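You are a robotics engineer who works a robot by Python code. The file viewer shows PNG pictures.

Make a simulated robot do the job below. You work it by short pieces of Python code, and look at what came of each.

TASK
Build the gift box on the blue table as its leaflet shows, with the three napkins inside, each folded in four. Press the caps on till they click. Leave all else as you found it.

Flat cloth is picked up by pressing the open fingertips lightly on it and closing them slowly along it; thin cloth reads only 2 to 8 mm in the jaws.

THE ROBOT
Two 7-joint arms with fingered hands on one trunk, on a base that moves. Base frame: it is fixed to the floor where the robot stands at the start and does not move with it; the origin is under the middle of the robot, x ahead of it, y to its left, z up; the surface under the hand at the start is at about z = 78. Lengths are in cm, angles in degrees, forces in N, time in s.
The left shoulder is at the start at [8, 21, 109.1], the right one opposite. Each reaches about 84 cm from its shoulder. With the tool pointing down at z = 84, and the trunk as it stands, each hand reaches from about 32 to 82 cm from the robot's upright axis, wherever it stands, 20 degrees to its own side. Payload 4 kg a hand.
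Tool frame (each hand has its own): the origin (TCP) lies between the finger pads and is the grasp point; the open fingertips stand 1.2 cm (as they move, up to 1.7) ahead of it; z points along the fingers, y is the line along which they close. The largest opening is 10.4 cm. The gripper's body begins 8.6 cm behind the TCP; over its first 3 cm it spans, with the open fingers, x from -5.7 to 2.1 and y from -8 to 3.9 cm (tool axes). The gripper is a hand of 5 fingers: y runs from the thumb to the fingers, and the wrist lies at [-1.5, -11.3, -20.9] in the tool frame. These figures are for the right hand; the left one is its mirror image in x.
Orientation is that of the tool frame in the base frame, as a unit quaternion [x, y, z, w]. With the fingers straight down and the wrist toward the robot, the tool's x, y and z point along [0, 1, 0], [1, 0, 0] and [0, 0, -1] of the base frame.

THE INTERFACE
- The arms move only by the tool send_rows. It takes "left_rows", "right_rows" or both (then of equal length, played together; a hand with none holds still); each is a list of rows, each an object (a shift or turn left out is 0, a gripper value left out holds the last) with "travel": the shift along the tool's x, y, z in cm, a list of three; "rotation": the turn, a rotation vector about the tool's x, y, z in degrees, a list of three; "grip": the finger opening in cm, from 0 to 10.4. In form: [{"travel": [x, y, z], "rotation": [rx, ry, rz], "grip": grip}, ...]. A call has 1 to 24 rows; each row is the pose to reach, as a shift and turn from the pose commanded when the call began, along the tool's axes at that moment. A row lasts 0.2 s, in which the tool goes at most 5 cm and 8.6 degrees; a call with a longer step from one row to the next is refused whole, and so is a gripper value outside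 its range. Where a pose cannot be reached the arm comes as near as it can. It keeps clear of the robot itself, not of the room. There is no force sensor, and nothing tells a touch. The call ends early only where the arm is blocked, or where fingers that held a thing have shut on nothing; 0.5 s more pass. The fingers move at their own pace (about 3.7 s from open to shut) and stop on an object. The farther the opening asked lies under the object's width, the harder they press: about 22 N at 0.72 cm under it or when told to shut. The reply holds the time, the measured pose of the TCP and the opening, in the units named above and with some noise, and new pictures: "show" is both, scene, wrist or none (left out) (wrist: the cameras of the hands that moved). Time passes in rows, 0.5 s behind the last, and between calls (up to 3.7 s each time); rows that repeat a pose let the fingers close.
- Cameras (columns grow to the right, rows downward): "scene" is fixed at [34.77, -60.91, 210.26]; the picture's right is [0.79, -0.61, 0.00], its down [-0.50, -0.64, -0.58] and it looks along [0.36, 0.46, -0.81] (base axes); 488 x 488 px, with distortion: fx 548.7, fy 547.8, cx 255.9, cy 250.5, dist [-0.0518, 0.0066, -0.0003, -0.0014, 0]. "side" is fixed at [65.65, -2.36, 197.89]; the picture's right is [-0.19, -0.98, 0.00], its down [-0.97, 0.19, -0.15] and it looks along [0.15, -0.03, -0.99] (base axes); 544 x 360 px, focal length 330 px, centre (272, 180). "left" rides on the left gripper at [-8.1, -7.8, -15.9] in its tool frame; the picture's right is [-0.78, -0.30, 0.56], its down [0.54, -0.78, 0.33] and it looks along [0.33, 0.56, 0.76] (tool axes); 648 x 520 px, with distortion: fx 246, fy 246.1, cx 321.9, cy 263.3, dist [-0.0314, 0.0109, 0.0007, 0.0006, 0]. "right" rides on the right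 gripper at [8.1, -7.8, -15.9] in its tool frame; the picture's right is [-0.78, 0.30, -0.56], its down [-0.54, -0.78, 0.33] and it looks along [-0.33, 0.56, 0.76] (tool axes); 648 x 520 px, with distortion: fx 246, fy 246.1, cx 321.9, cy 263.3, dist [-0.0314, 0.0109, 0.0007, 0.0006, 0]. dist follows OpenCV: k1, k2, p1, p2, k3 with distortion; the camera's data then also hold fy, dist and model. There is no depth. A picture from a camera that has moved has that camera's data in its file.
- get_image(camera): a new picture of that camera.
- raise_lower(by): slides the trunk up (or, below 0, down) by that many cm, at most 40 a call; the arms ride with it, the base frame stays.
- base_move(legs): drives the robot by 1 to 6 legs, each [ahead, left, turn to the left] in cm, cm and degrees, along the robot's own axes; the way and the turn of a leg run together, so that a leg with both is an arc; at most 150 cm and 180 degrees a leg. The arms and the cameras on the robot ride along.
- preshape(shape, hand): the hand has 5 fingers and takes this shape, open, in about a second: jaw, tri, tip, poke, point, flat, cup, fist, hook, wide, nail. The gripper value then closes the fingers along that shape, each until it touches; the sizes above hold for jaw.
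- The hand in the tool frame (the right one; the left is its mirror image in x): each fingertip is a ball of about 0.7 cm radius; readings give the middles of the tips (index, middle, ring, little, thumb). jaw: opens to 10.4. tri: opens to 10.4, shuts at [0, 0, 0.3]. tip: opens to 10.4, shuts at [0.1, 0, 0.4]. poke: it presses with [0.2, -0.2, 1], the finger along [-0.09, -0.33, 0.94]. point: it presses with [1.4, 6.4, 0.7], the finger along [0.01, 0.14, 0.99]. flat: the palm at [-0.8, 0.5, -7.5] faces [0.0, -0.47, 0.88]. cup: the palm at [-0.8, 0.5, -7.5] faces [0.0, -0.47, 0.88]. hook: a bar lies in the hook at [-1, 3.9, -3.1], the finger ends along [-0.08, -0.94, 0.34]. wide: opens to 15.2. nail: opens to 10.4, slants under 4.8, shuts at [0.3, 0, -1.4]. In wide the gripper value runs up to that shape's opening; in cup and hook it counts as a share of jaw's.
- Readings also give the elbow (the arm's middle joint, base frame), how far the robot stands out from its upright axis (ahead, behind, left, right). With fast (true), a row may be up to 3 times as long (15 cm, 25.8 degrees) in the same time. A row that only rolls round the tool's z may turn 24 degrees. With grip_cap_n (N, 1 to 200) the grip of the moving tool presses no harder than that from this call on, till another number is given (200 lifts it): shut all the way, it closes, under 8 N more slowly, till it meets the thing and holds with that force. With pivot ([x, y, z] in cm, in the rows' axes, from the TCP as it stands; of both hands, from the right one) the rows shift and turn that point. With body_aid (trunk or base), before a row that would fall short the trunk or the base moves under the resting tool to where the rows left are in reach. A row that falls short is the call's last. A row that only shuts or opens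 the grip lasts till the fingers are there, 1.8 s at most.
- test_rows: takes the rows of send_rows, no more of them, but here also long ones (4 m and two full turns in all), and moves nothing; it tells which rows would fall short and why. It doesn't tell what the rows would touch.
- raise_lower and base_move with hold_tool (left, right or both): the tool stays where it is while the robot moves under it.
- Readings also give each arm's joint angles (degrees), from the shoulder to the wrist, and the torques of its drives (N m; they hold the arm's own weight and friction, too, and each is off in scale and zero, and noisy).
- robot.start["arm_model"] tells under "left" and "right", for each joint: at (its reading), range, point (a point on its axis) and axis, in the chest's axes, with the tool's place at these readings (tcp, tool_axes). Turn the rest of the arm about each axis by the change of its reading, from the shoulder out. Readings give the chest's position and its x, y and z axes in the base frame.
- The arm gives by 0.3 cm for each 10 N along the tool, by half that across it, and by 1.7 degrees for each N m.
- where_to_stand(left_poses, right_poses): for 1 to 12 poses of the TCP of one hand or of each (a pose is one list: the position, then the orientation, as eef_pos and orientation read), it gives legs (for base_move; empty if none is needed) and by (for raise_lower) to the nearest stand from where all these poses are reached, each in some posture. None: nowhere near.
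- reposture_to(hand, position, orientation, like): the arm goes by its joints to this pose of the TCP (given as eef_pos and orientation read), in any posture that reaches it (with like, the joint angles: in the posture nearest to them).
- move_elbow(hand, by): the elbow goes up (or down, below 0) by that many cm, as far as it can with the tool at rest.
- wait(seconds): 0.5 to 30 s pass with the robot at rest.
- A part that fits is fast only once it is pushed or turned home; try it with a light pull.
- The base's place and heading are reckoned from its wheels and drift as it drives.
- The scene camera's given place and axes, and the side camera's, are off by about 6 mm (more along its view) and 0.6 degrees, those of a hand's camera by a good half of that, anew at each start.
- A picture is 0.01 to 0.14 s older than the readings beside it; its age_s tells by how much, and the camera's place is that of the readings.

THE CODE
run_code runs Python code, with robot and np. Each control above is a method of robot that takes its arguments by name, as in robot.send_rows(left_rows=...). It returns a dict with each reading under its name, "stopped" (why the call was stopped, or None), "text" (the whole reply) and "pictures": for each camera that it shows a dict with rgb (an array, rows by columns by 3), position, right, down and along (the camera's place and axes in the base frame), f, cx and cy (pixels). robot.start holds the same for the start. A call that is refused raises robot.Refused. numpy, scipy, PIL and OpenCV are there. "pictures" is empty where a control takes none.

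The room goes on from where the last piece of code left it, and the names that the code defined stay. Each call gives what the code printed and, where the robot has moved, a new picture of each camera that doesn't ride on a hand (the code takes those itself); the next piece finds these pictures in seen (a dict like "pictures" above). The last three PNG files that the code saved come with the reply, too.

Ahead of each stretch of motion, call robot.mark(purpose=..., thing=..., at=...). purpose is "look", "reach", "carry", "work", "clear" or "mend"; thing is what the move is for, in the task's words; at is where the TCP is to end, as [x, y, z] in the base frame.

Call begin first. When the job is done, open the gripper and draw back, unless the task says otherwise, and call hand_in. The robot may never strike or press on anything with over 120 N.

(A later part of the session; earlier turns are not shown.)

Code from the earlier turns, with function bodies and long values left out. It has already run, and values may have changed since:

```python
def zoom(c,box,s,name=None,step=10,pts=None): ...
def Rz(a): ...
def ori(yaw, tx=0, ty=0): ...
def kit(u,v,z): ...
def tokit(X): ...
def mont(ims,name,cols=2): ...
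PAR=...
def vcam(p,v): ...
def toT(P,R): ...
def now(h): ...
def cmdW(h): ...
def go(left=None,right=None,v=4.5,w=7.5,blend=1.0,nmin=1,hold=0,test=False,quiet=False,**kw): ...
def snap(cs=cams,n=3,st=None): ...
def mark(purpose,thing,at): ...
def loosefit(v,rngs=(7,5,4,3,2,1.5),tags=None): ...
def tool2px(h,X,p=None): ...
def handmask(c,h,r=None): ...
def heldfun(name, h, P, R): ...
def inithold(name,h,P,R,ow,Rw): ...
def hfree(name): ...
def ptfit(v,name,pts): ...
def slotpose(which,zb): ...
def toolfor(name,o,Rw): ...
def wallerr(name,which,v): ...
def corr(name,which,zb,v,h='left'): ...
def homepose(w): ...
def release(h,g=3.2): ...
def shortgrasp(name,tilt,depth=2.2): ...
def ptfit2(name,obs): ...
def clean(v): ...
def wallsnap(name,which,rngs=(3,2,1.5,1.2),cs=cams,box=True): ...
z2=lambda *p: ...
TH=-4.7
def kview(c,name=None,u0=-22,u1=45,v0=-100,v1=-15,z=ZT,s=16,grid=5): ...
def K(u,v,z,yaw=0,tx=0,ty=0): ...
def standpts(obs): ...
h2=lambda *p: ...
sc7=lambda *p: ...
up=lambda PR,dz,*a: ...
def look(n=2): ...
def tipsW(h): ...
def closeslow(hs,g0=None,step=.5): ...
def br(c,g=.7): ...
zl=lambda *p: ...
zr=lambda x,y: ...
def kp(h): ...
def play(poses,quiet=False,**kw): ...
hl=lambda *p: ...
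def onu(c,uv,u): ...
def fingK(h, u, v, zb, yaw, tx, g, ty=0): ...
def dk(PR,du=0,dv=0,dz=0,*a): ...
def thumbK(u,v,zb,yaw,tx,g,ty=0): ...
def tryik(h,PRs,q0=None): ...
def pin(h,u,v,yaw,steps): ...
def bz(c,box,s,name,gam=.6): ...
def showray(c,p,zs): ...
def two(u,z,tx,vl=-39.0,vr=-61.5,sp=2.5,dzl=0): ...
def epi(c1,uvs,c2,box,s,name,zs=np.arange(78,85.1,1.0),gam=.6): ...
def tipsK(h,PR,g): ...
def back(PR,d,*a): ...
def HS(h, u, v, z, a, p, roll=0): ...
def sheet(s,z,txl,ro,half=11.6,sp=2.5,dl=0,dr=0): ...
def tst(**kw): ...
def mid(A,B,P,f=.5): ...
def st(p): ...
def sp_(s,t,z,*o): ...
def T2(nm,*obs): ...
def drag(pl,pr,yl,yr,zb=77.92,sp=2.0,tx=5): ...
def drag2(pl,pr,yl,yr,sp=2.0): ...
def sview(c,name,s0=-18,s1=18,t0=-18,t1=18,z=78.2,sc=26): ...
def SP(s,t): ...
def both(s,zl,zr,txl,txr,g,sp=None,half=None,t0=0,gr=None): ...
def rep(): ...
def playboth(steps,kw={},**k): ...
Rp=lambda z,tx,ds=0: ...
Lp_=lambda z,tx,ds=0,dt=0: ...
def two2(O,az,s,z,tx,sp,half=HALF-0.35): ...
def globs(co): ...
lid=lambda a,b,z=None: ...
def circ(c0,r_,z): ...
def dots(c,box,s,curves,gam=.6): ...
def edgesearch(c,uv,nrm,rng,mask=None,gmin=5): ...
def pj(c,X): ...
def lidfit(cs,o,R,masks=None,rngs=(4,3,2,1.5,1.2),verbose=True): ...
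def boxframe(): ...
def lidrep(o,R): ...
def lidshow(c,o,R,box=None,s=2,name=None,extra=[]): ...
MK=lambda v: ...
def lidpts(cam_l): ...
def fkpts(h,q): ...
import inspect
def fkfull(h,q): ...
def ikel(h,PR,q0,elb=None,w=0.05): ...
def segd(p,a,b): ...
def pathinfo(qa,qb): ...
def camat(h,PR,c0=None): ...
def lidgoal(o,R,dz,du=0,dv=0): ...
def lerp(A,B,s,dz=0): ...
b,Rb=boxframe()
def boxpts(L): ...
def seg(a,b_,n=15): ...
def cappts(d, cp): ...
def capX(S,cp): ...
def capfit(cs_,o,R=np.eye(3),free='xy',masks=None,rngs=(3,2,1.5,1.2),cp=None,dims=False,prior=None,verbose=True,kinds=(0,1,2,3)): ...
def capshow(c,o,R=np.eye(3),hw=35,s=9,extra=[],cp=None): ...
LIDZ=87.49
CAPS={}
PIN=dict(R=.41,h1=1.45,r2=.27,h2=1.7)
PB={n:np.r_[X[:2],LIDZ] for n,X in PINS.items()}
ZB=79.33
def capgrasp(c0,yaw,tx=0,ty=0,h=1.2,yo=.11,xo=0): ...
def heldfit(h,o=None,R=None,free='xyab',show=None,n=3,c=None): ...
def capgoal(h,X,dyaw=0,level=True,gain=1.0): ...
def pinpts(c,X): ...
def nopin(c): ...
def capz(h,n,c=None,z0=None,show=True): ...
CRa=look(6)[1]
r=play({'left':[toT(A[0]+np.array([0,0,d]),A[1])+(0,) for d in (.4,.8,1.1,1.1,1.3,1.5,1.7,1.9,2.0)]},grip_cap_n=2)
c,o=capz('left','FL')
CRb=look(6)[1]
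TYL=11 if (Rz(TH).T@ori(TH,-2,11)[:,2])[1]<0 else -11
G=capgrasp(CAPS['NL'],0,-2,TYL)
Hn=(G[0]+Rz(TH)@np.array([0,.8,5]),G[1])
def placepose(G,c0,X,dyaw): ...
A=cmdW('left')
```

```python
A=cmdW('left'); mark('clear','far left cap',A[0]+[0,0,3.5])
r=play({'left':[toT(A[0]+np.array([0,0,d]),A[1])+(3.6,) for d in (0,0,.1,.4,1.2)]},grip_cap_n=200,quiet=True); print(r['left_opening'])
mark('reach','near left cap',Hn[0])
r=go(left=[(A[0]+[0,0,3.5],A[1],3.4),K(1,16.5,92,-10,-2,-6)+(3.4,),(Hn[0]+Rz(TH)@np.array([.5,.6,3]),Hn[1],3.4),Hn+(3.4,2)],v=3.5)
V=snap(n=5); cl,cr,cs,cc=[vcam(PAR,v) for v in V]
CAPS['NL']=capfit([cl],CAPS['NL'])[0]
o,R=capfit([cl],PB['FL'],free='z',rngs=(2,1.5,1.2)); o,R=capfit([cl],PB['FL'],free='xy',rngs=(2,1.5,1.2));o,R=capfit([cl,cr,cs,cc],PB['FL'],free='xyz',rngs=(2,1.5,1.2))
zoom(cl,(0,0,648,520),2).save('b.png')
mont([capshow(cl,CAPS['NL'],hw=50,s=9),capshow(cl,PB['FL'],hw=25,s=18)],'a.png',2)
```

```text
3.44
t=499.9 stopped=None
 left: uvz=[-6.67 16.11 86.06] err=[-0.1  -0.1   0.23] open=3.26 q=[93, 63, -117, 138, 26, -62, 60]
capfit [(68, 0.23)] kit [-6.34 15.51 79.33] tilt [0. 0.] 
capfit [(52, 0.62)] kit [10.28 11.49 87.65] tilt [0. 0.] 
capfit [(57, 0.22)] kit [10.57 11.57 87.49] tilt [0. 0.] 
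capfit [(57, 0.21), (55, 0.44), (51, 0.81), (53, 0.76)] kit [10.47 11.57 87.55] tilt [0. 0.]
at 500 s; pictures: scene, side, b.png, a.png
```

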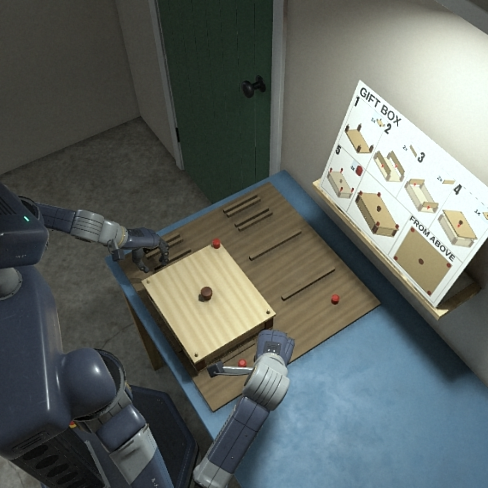

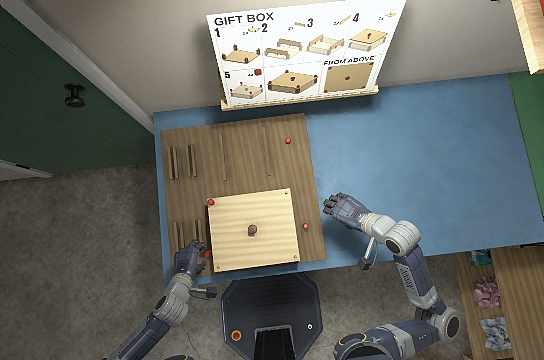

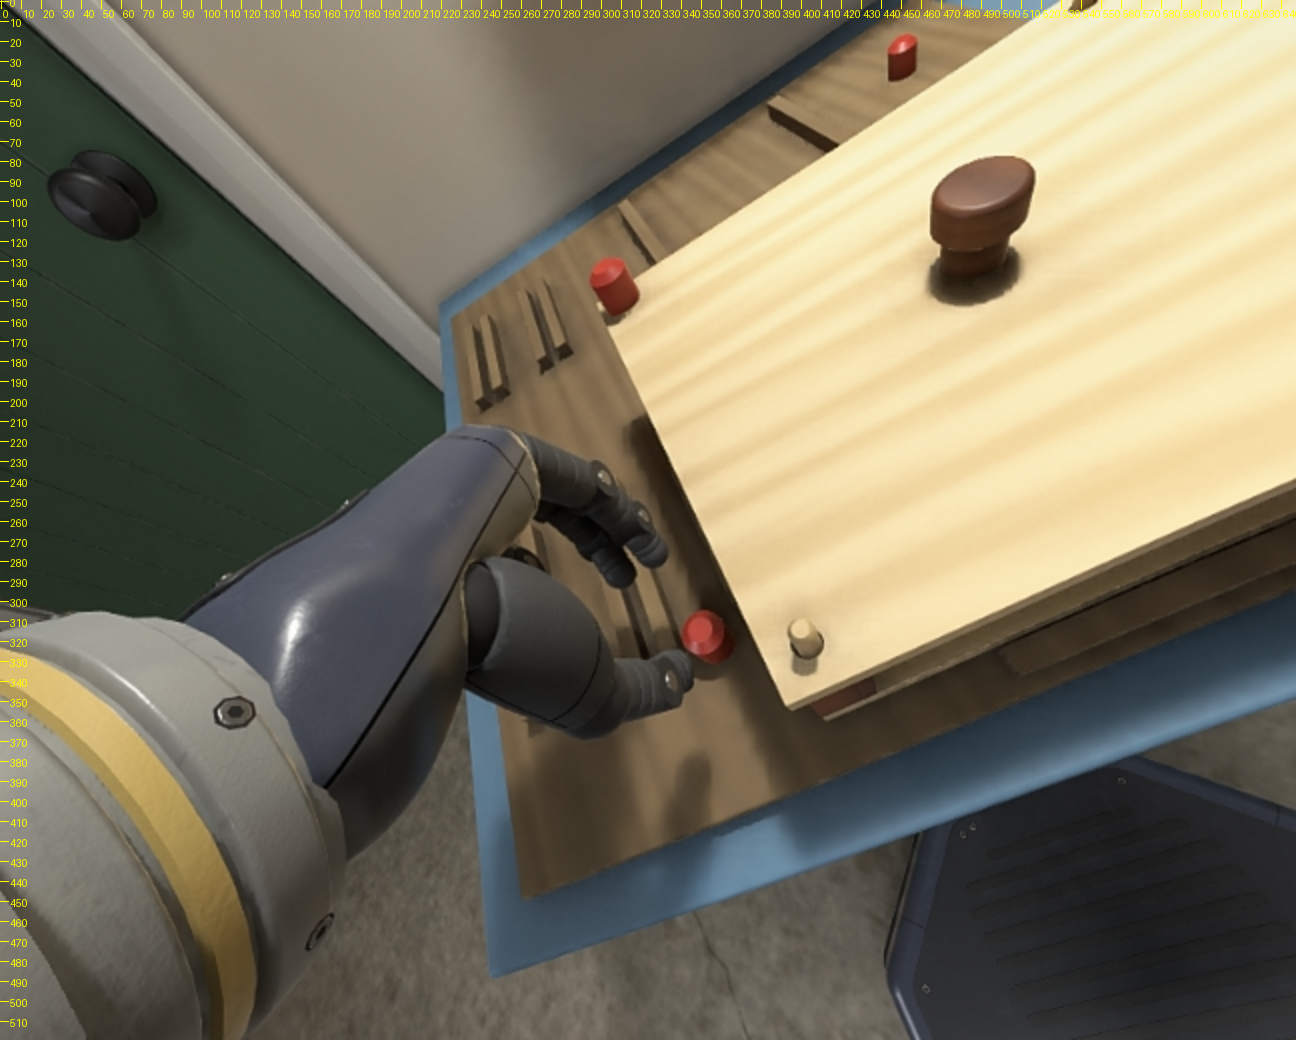

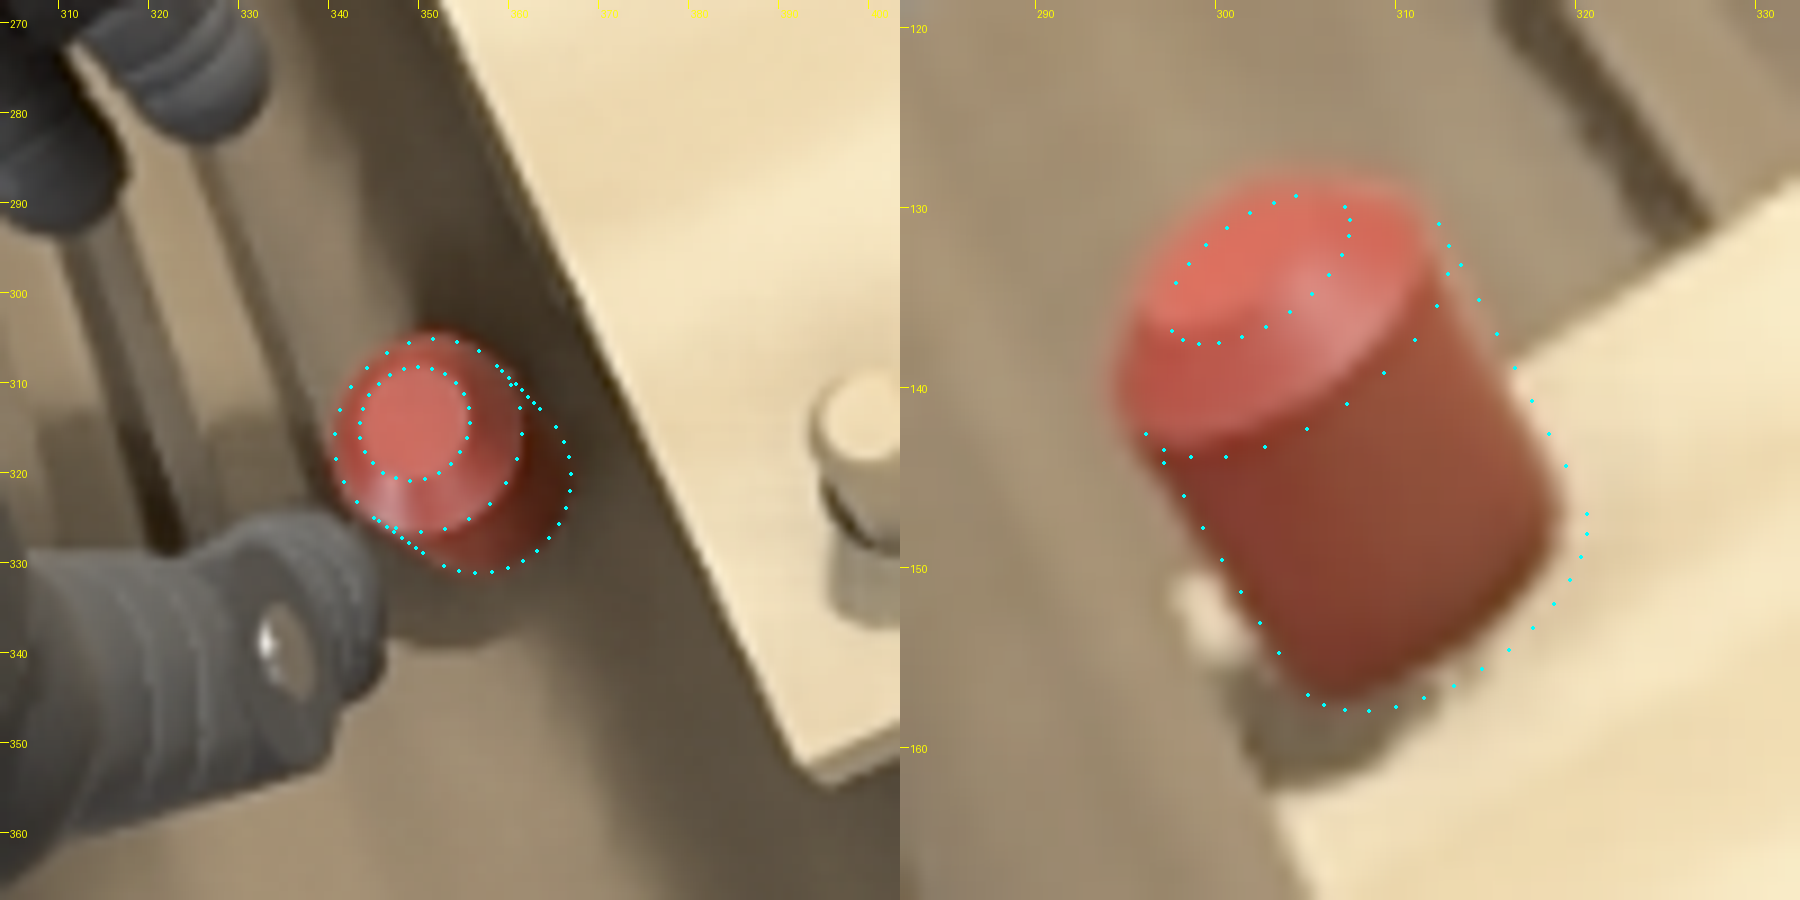

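```python
src=inspect.getsource(lidpts)
exec(src.replace("PAR['lb'],0.8","PAR['lb'],1.0"))
import warnings; warnings.filterwarnings('ignore')
def gap(c,n,mask,show=True):
    b,Rb=boxframe()
    o,R=lidfit([c],b+np.array([0,0,1.]),Rb,[mask],rngs=(2.5,2,1.5,1.2)); lidrep(o,R)
    su=1 if n[0]=='F' else -1; sv=1 if n[1]=='L' else -1
    X=o+R@np.array([su*10.5,sv*12.5,0])
    oz,_=capfit([c],X,R,free='z',rngs=(2,1.5,1.2)); oxy,_=capfit([c],X,R,free='xy',rngs=(2,1.5,1.2))
    print(n,'gap if centred',round(float(oz[2]-X[2]),3),' offset if flush',np.round(Rb.T@(oxy-X),2), 'cam',np.round(tokit(c['position']),1))
    return o,R,X
o,R,X=gap(cl,'FL',MK(V[0]))
I1=capshow(cl,X,R,hw=25,s=18,extra=[o+lidpts(R.T@(cl['position']-o))[0]@R.T])
Xn=o+R@np.array([-10.5,12.5,0]); print(tokit(Xn),tokit(PB['NL']))
I2=capshow(cl,Xn,R,hw=25,s=18,cp=PIN,extra=[o+lidpts(R.T@(cl['position']-o))[0]@R.T])
mont([I1,I2],'a.png')
o_,R_,X_=gap(cr,'FL',MK(V[1]))
```

```text
lidfit [(204, 0.15)]
 lid top centre in box frame [0.13 0.1  1.01] rot [ 0.01 -0.02 -0.05]
capfit [(57, 0.21)] kit [10.39 11.56 87.59] tilt [-0. -0.] 
capfit [(56, 0.2)] kit [10.52 11.57 87.52] tilt [-0. -0.] 
FL gap if centred 0.077  offset if flush [0.13 0.01 0.  ] cam [-15.2  11.1 103. ]
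[-10.61  11.33  87.51] [-10.72  11.24  87.49]
lidfit [(322, 0.17)]
 lid top centre in box frame [ 0.2  -0.05  1.04] rot [ 0.02 -0.14 -0.25]
capfit [(56, 0.28)] kit [10.51 11.38 87.65] tilt [-0.1 -0. ] 
capfit [(56, 0.32)] kit [10.55 11.54 87.56] tilt [-0.1 -0. ] 
FL gap if centred 0.085  offset if flush [0.05 0.16 0.  ] cam [-11.7 -29.3 110.7]
at 500 s; pictures: a.png
```

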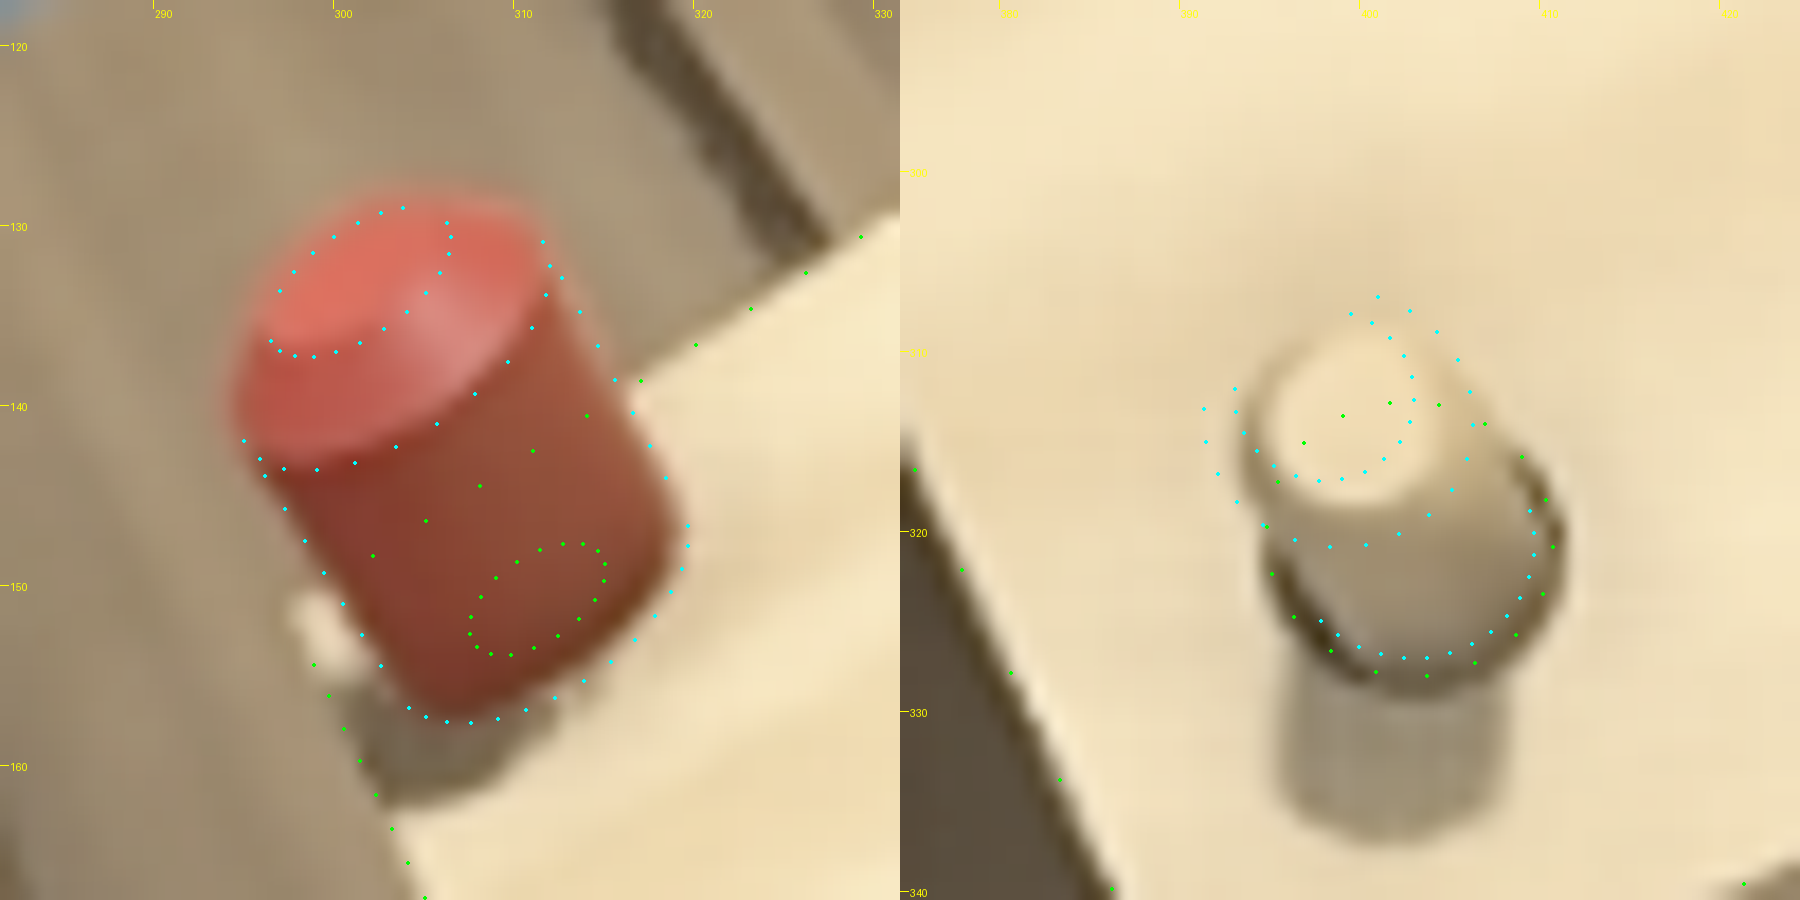

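```python
PB['NL']=np.r_[Xn[:2],LIDZ]
G=capgrasp(CAPS['NL'],0,-2,TYL,h=1.35,yo=.07,xo=.08); P,Rh=now('left'); Pc,Rc=cmdW('left')
G=(G[0]+np.r_[(Pc-P)[:2]*.8,-.15],G[1]); print(tokit(G[0]))
mark('reach','near left cap',G[0])
A=cmdW('left'); n=7; rows=[]
for i in range(1,n+1):
    t=i/n; s=t*t*(3-2*t); P,R=lerp(A,G,s); P[:2]=A[0][:2]+(G[0][:2]-A[0][:2])*min(1,2*s); rows.append(toT(P,R)+(3.3,))
r=play({'left':rows},grip_cap_n=200); print(r['left_fingertips'])
CL=look(3)[0]; o,_=capfit([CL],CAPS['NL'],rngs=(2,1.5,1.2),kinds=(0,1))
P,R=now('left'); print('cap axis at 1.35 in tool',R.T@(o+[0,0,1.35]-P))
capshow(CL,o,hw=70,s=7).save('a.png')
```

```text
[-6.34 15.57 80.85]
t=501.8 stopped=None
 left: uvz=[-6.4  15.53 81.02] err=[-0.05 -0.04  0.17] open=3.26 q=[93, 60, -129, 131, 14, -56, 65]
[[-0.92, 2.37, 0.4], [0.79, 2.38, 0.38], [2.51, -0.7, -5.48], [3.73, -0.88, -6.21], [0.07, -2.5, 0.21]]
capfit [(38, 0.31)] kit [-6.35 15.47 79.33] tilt [0. 0.] 
cap axis at 1.35 in tool [0.   0.04 0.35]
at 502 s; pictures: scene, side, a.png
```

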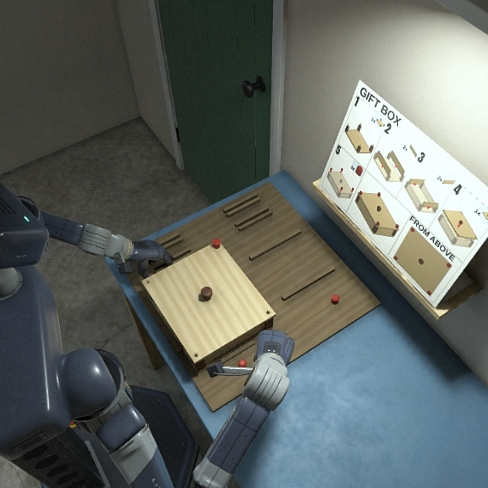

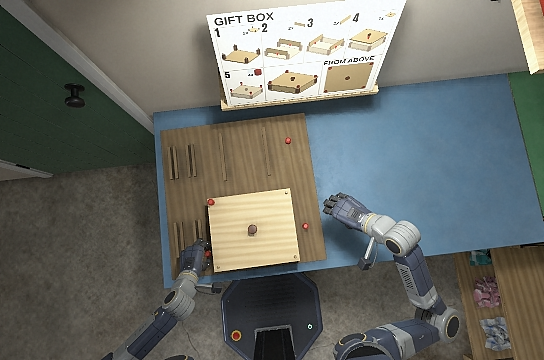

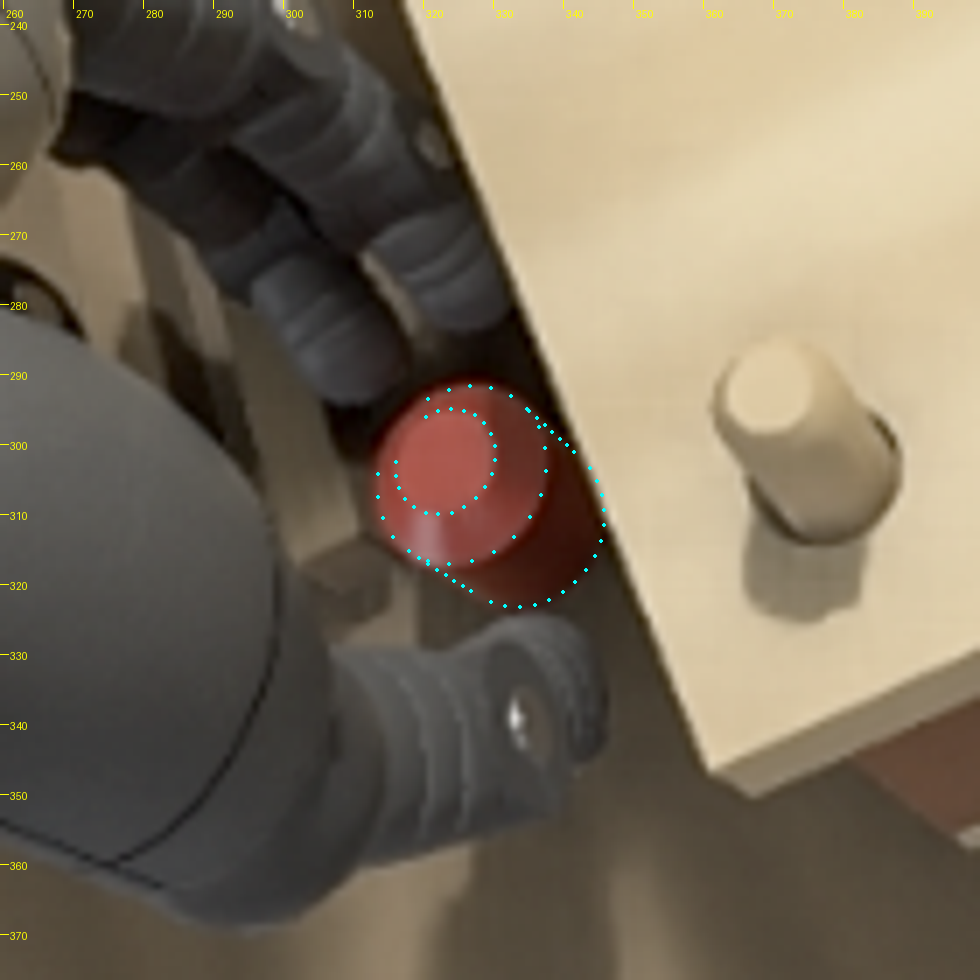

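```python
A=cmdW('left')
r=play({'left':[toT(*A)+(0,)]*6},grip_cap_n=7); print(r['left_fingertips'])
V=snap(n=6); cl,cr,cs,cc=[vcam(PAR,v) for v in V]
c,o,R=heldfit('left',o,np.eye(3),c=cl)
o_,R_,X=gap(cl,'FL',MK(V[0]))
Xn=o_+R_@np.array([-10.5,12.5,0]); print(tokit(Xn))
op,_,cp=capfit([cl],Xn,cp=dict(R=.41,h1=1.2,r2=.27,h2=1.5),free='xy',dims=True,rngs=(2,1.5,1.2),kinds=(0,3))
mont([capshow(c,o,R,hw=45,s=7),capshow(cl,X,R_,hw=22,s=14),capshow(cl,op,cp=cp,hw=26,s=12)],'a.png',3)
```

```text
t=504.1 stopped=None
 left: uvz=[-6.41 15.5  81.01] err=[-0.07 -0.07  0.17] open=1.18 q=[93, 60, -129, 131, 14, -56, 65]
[[-0.89, 1.25, 0.47], [0.82, 1.38, 0.42], [2.46, -0.61, -6.25], [3.68, -0.66, -6.8], [-0.06, -1.57, 0.3]]
capfit [(58, 0.24)] kit [-6.28 15.54 79.33] tilt [-0.7 -1.6] 
  bottom in tool [0.35 0.08 1.65] axis [-0.21  0.02 -0.98]
lidfit [(122, 0.14)]
 lid top centre in box frame [0.12 0.06 1.02] rot [ 0.03 -0.02 -0.02]
capfit [(58, 0.21)] kit [10.37 11.53 87.59] tilt [-0. -0.] 
capfit [(58, 0.28)] kit [10.55 11.56 87.53] tilt [-0. -0.] 
FL gap if centred 0.066  offset if flush [0.19 0.03 0.  ] cam [-14.9  10.4  97.9]
[-10.63  11.29  87.52]
capfit [] kit [-14.89  10.4   87.52] tilt [0. 0.] {'R': -0.04, 'h1': -0.89, 'r2': 0.0, 'h2': 10.42}
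at 504 s; pictures: scene, side, a.png
```

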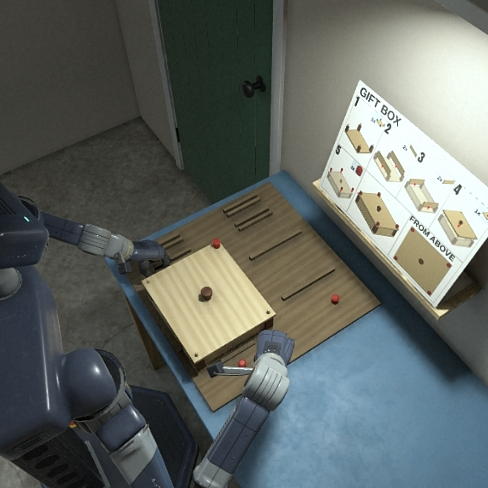

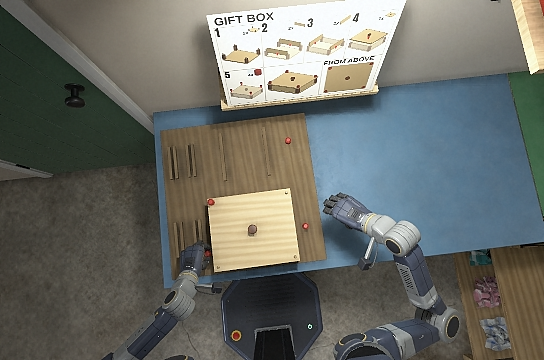

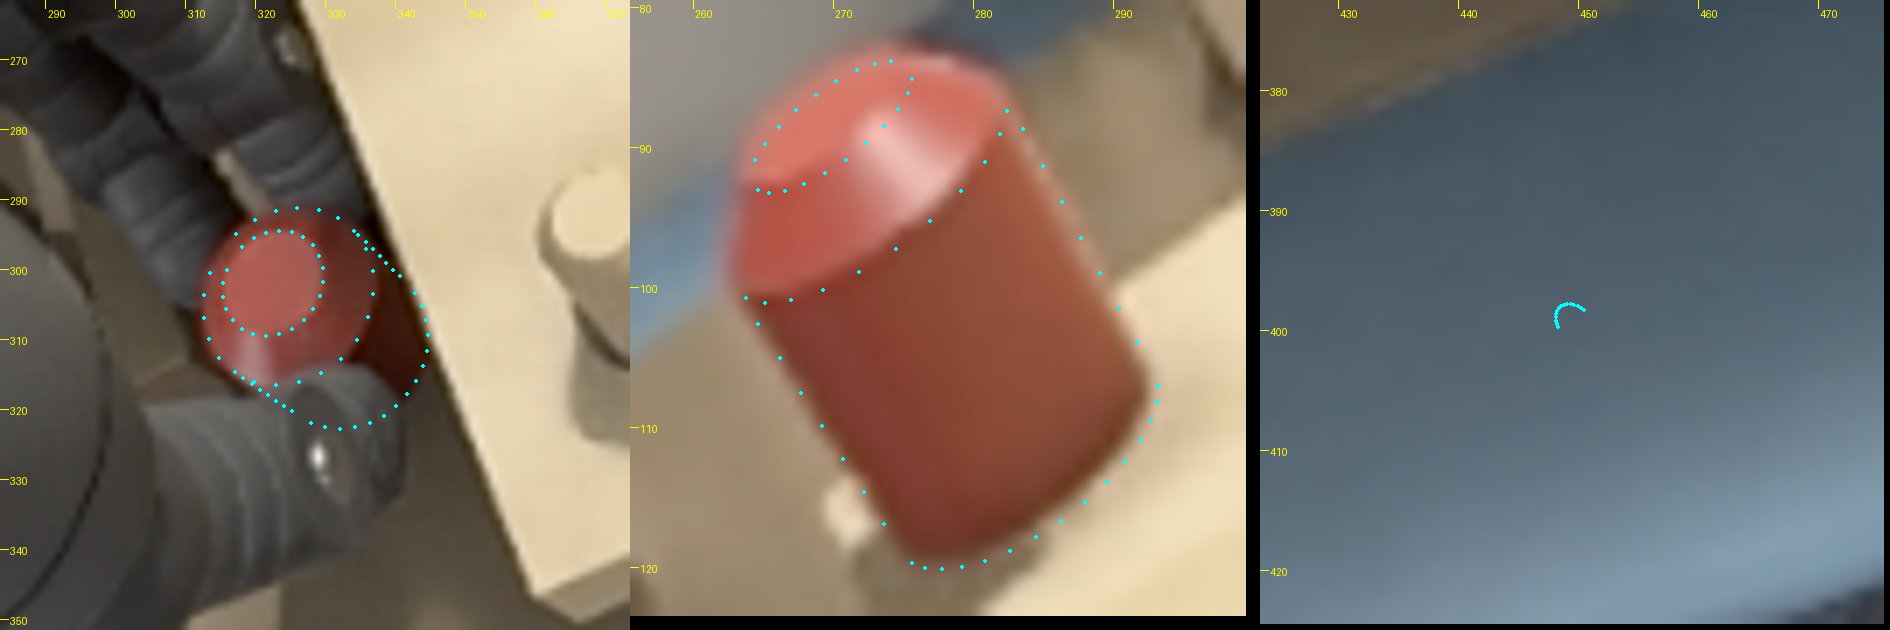

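```python
PB['NL']=np.r_[Xn[:2],LIDZ]
A=cmdW('left'); Hv=capgoal('left',PB['NL']+[0,0,2.3],dyaw=-55,gain=.5); print(tokit(Hv[0]))
m1=lerp(A,Hv,.25); m1=(np.r_[A[0][:2]+(Rz(TH)@np.array([0,.6,0]))[:2],91.0],m1[1]); m2=lerp(A,Hv,.7); m2=(np.r_[m2[0][:2],92.6],m2[1])
wp=[(A[0]+[0,0,1.5],A[1],0,1),(A[0]+Rz(TH)@np.array([0,.4,7.]),A[1],0),m1+(0,),m2+(0,),Hv+(0,2)]
tst(left=wp)
mark('carry','near left cap',Hv[0]-[0,0,2.3])
r=go(left=wp,v=3,grip_cap_n=7); print(r['left_fingertips'])
V=snap(n=4); cl,cr,cs,cc=[vcam(PAR,v) for v in V]
c,o,R=heldfit('left',c=cl)
o_,R_=lidfit([cl],b+np.array([0,0,1.]),Rb,[MK(V[0])],rngs=(2.5,2,1.5,1.2)); lidrep(o_,R_)
Xn=o_+R_@np.array([-10.5,12.5,0])
print('cap bottom - pin base',np.round(Rz(TH).T@(o-PB['NL']),2),'by lid in this view',np.round(Rz(TH).T@(o-Xn),2))
PIN.update(h1=1.2,h2=1.5)
mont([capshow(cl,o,R,hw=50,s=9,extra=[pinpts(cl,Xn)]),capshow(cr,o,R,hw=25,s=18,extra=[pinpts(cr,PB['NL'])])],'a.png')
```

```text
[-10.65  11.45  91.31]
['11 rows; every row is in reach']
t=506.7 stopped=None
 left: uvz=[-10.72  11.47  91.41] err=[-0.08  0.01  0.1 ] open=1.18 q=[82, 86, -102, 130, 97, -46, -9]
[[-0.89, 1.25, 0.47], [0.82, 1.38, 0.42], [2.45, -0.51, -6.48], [3.73, -0.65, -6.92], [0.09, -1.6, 0.37]]
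capfit [(55, 0.2)] kit [-10.62  11.42  89.72] tilt [-1.4  0.1] 
  bottom in tool [0.4  0.05 1.64] axis [-0.22  0.01 -0.97]
lidfit [(185, 0.17)]
 lid top centre in box frame [0.18 0.09 0.99] rot [-0.39 -0.07 -0.26]
cap bottom - pin base [0.01 0.13 2.23] by lid in this view [-0.11  0.05  2.34]
at 507 s; pictures: scene, side, a.png
```

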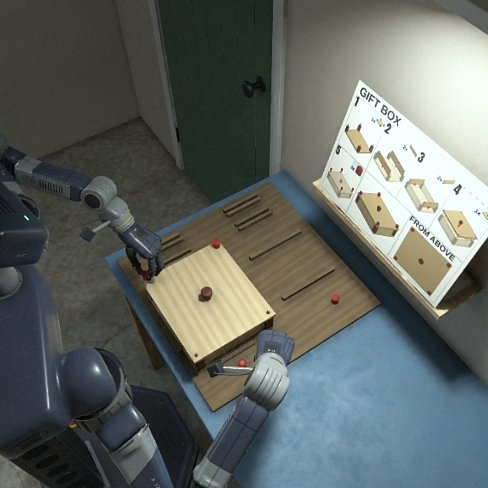

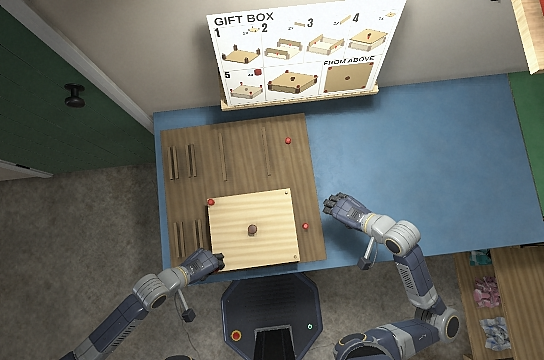

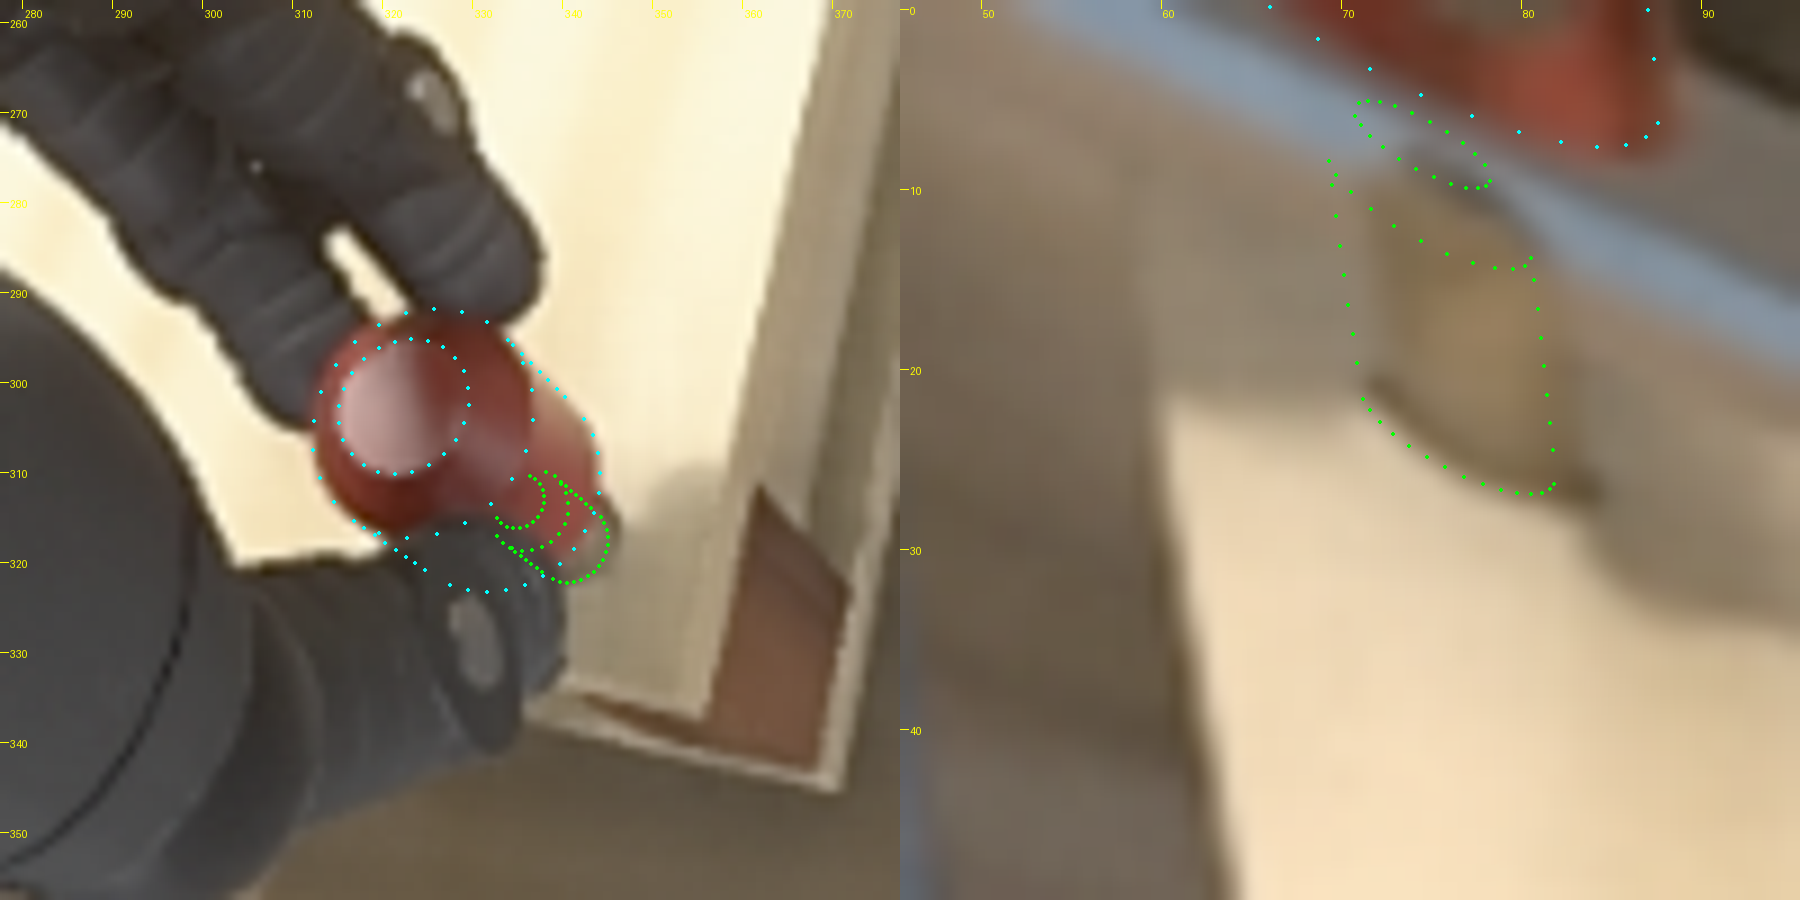

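```python
PB['NL']=kit(-10.57,11.35,LIDZ)
A=cmdW('left'); B=capgoal('left',PB['NL']+[0,0,1.85],gain=.7); C_=(B[0]-[0,0,1.7],B[1])
r=play({'left':[toT(*B)+(0,)]*2+[toT(*lerp(B,C_,s))+(0,) for s in np.linspace(0,1,8)[1:]]},grip_cap_n=7); print(r['left_fingertips'],r['left_joint torques'])
V=snap(n=4); cl,cr,cs,cc=[vcam(PAR,v) for v in V]
c,o,R=heldfit('left',c=cl); print('cap bottom - pin base',np.round(Rz(TH).T@(o-PB['NL']),2))
capz('left','NL',c=cl)
CRn=[cr]
mont([capshow(cl,o,R,hw=50,s=9),zoom(cr,(50,0,100,50),18)],'a.png')
```

```text
t=508.7 stopped=None
 left: uvz=[-10.64  11.4   89.37] err=[-0.07  0.02  0.14] open=1.15 q=[81, 84, -106, 128, 94, -46, -9]
[[-0.89, 1.25, 0.47], [0.82, 1.38, 0.42], [2.45, -0.51, -6.48], [3.73, -0.65, -6.92], [0.09, -1.6, 0.37]] [0.05, 9.79, 3.89, 0.88, 0.12, 0.51, -0.01]
capfit [(58, 0.27)] kit [-10.63  11.31  87.68] tilt [ 1.4 -0. ] 
  bottom in tool [0.33 0.06 1.65] axis [-0.2   0.03 -0.98]
cap bottom - pin base [-0.06 -0.04  0.19]
NL cap bottom over lid [0.2 0.2 0.2]  in tool z 1.64
at 509 s; pictures: scene, side, a.png
```

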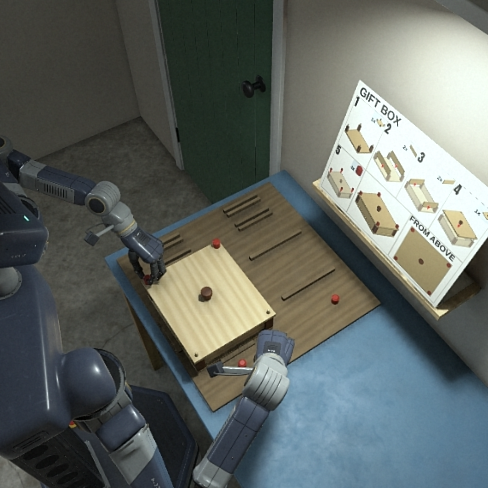

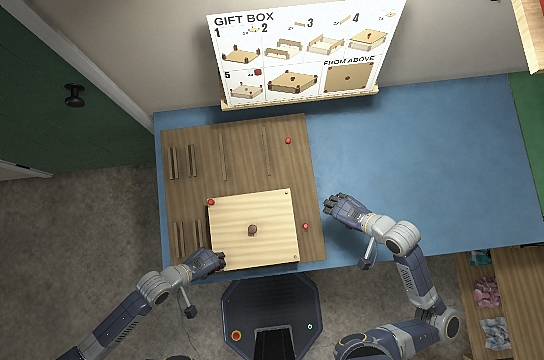

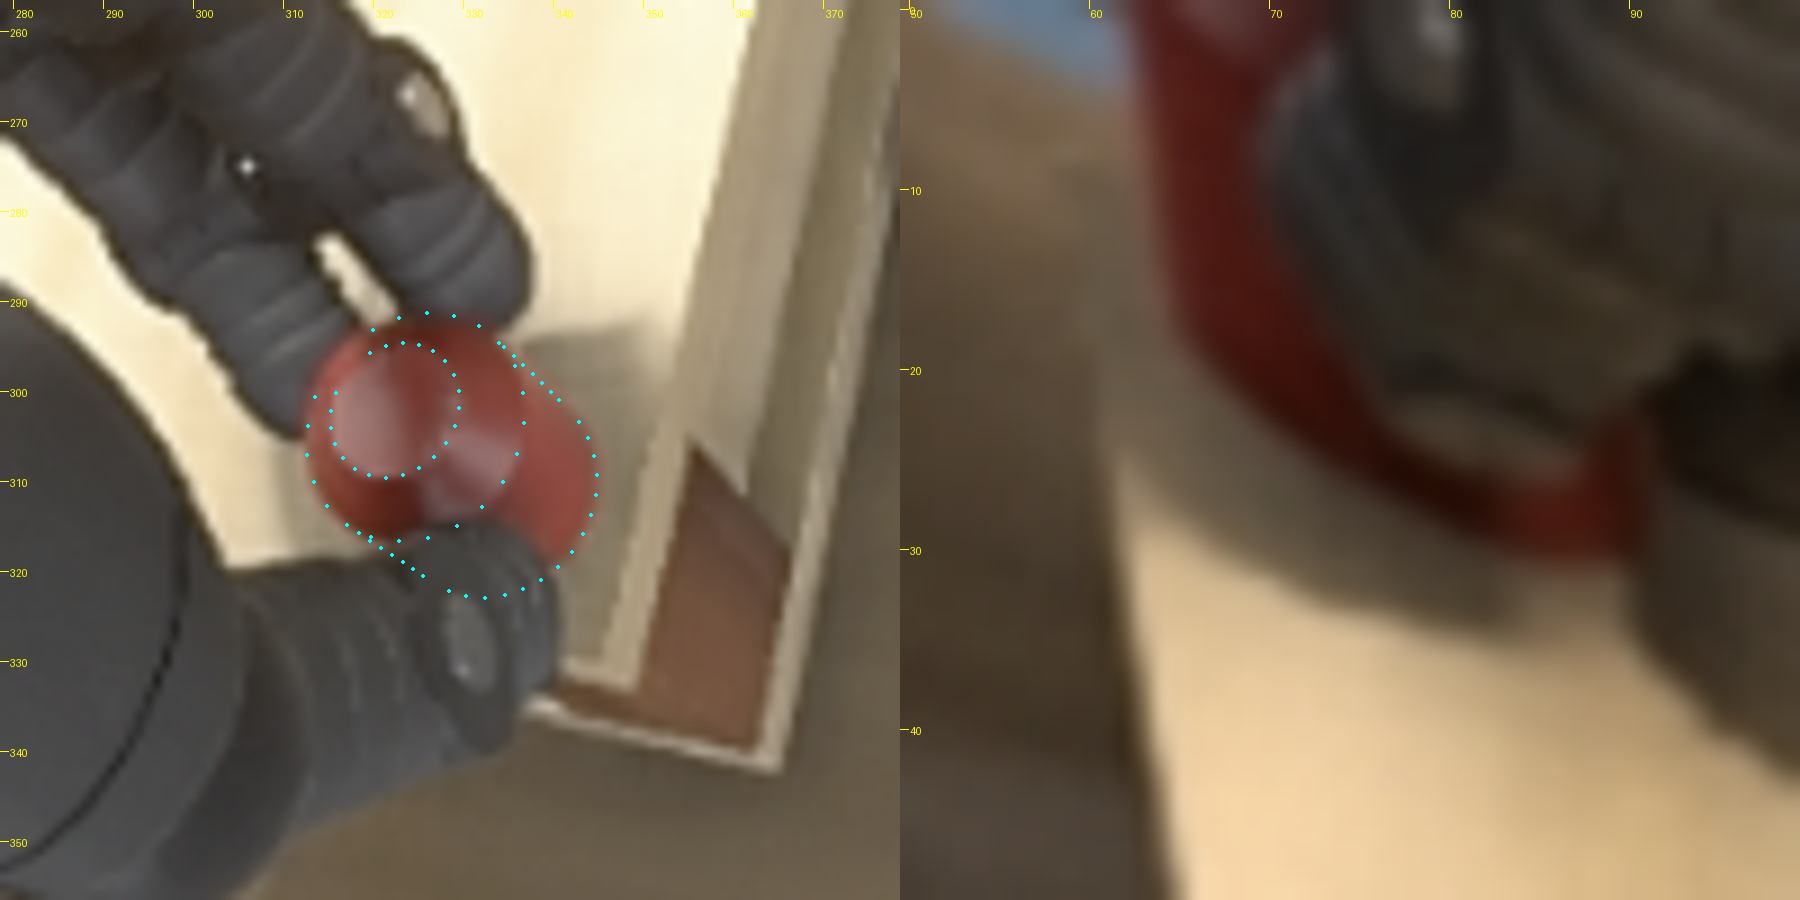

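```python
def presspull(h,n,rest,thing):
    A=cmdW(h); mark('work',thing,A[0]-[0,0,rest])
    D=rest+1.55
    r=play({h:[toT(A[0]-np.array([0,0,d]),A[1])+(0,) for d in [rest*.6,rest]+list(np.linspace(rest,D,6)[1:])]},grip_cap_n=200); print(r[h+'_fingertips'][:2],r[h+'_fingertips'][4],r[h+'_joint torques'])
    c1,o1=capz(h,n); cr1=look(4)
    A=cmdW(h); e=now(h)[0][2]-A[0][2]-.13
    r=play({h:[toT(A[0]+np.array([0,0,d]),A[1])+(0,) for d in [e*.4,e*.75,e,e+.2,e+.45,e+.7,e+.95]]},grip_cap_n=2); print(r[h+'_fingertips'][:2],r[h+'_fingertips'][4],r[h+'_joint torques'])
    c2,o2=capz(h,n); cr2=look(4)
    return c1,o1,c2,o2,cr1,cr2
c1,o1,c2,o2,k1,k2=presspull('left','NL',.2,'near left cap')
mont([capshow(c1,o1,hw=45,s=7),capshow(c2,o2,hw=45,s=7),zoom(k1[1],(50,0,100,50),12),zoom(k2[1],(50,0,100,50),12)],'a.png')
```

```text
t=510.5 stopped=None
 left: uvz=[-10.62  11.26  88.5 ] err=[-0.06 -0.12  1.03] open=1.0 q=[81, 84, -108, 128, 93, -44, -10]
[[-1.0, 0.98, 0.39], [0.97, 1.13, 0.23]] [0.12, -1.39, 0.29] [-0.68, 9.42, -1.92, -1.56, -1.05, -0.89, -0.3]
NL cap bottom over lid [0.37 0.39 0.4 ]  in tool z 0.59
t=512.3 stopped=None
 left: uvz=[-10.61  11.39  89.39] err=[-0.04  0.01  0.07] open=1.0 q=[81, 85, -105, 128, 94, -45, -9]
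[[-1.02, 1.26, 0.46], [0.93, 1.38, 0.44]] [-0.07, -1.63, 0.3] [-0.26, 9.25, 4.94, 1.62, 0.62, 0.78, 0.16]
NL cap bottom over lid [0.14 0.14 0.14]  in tool z 1.72
at 512 s; pictures: scene, side, a.png
```

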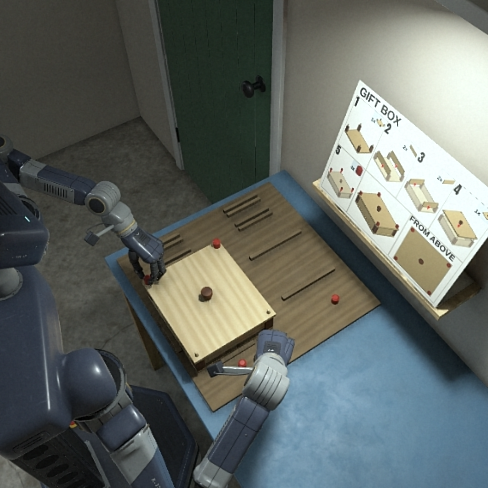

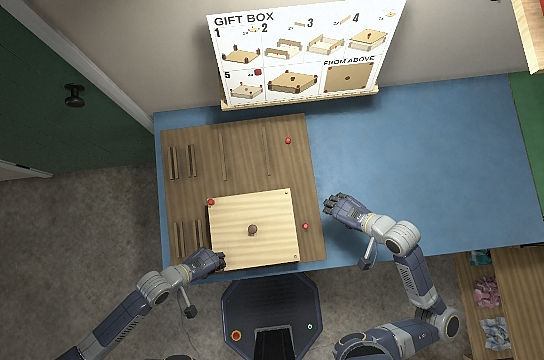

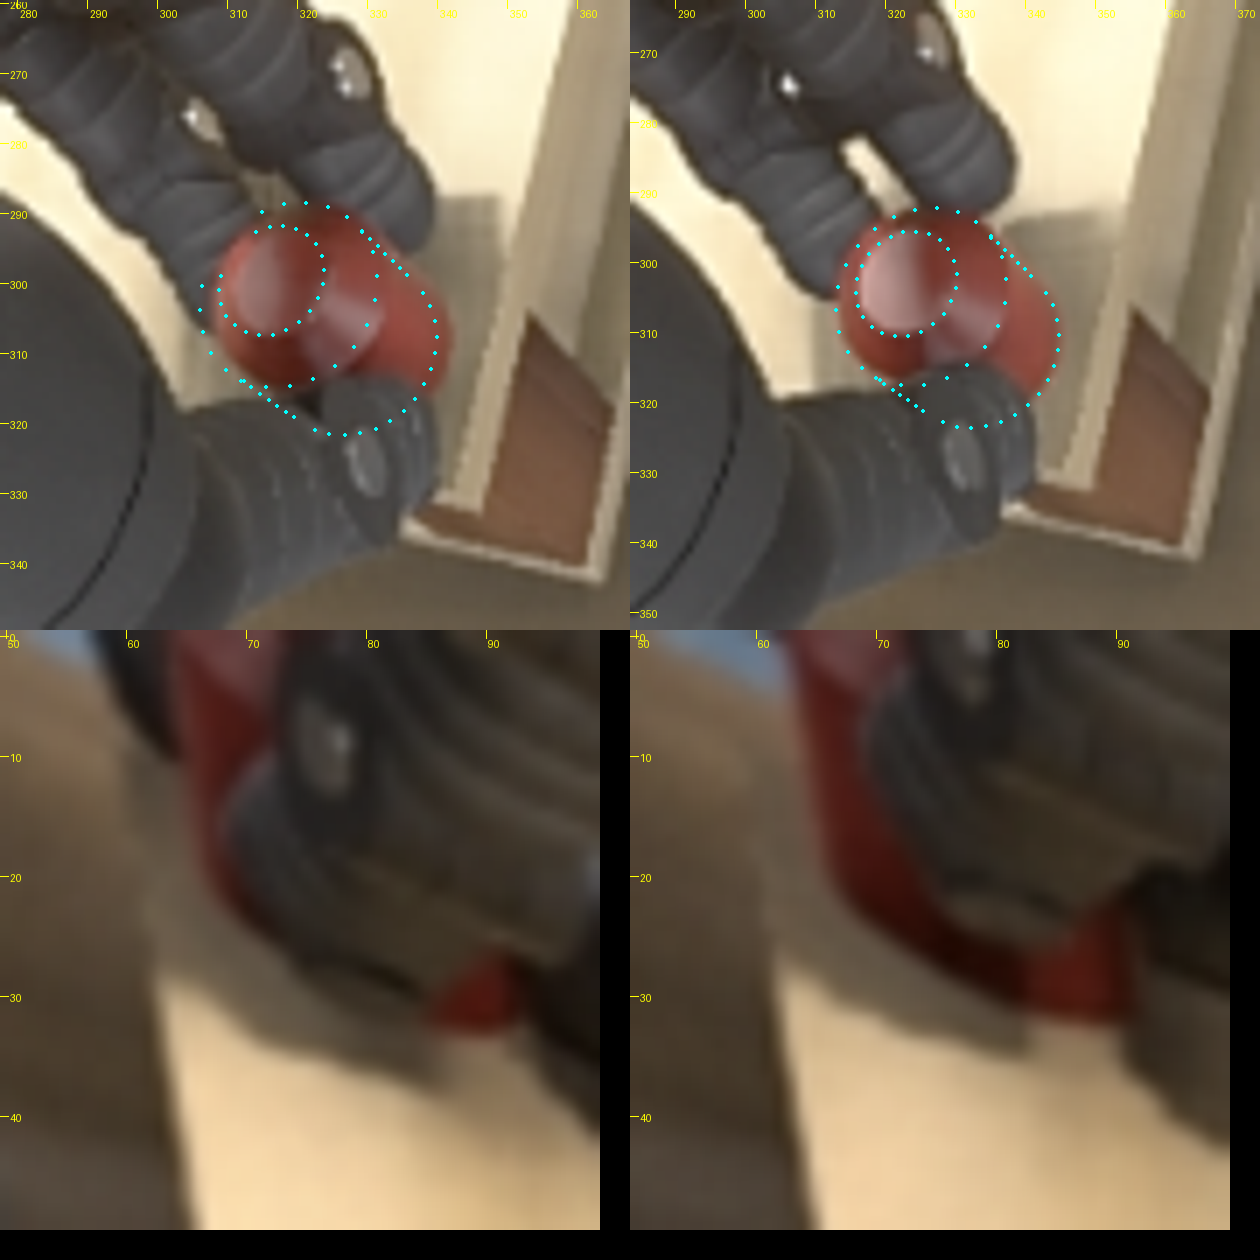

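```python
A=cmdW('left')
r=play({'left':[toT(A[0]+np.array([0,0,d]),A[1])+(0,) for d in (.25,.5)]},grip_cap_n=2); print(r['left_fingertips'],r['left_joint torques'])
c3,o3=capz('left','NL'); k3=look(4)
mont([capshow(c3,o3,hw=45,s=7),zoom(k2[1],(50,0,100,50),12),zoom(k3[1],(50,0,100,50),12)],'a.png',3)
```

```text
t=513.1 stopped=None
 left: uvz=[-10.6   11.33  89.97] err=[-0.03 -0.05  0.14] open=1.07 q=[81, 85, -104, 129, 95, -46, -9]
[[-0.92, 0.98, 0.4], [0.88, 1.29, 0.38], [2.49, -0.67, -5.98], [3.7, -0.64, -6.57], [0.05, -1.48, 0.3]] [-0.6, 10.28, 3.58, 1.28, 0.47, 0.42, 0.08]
NL cap bottom over lid [0.14 0.14 0.14]  in tool z 2.28
at 513 s; pictures: scene, side, a.png
```

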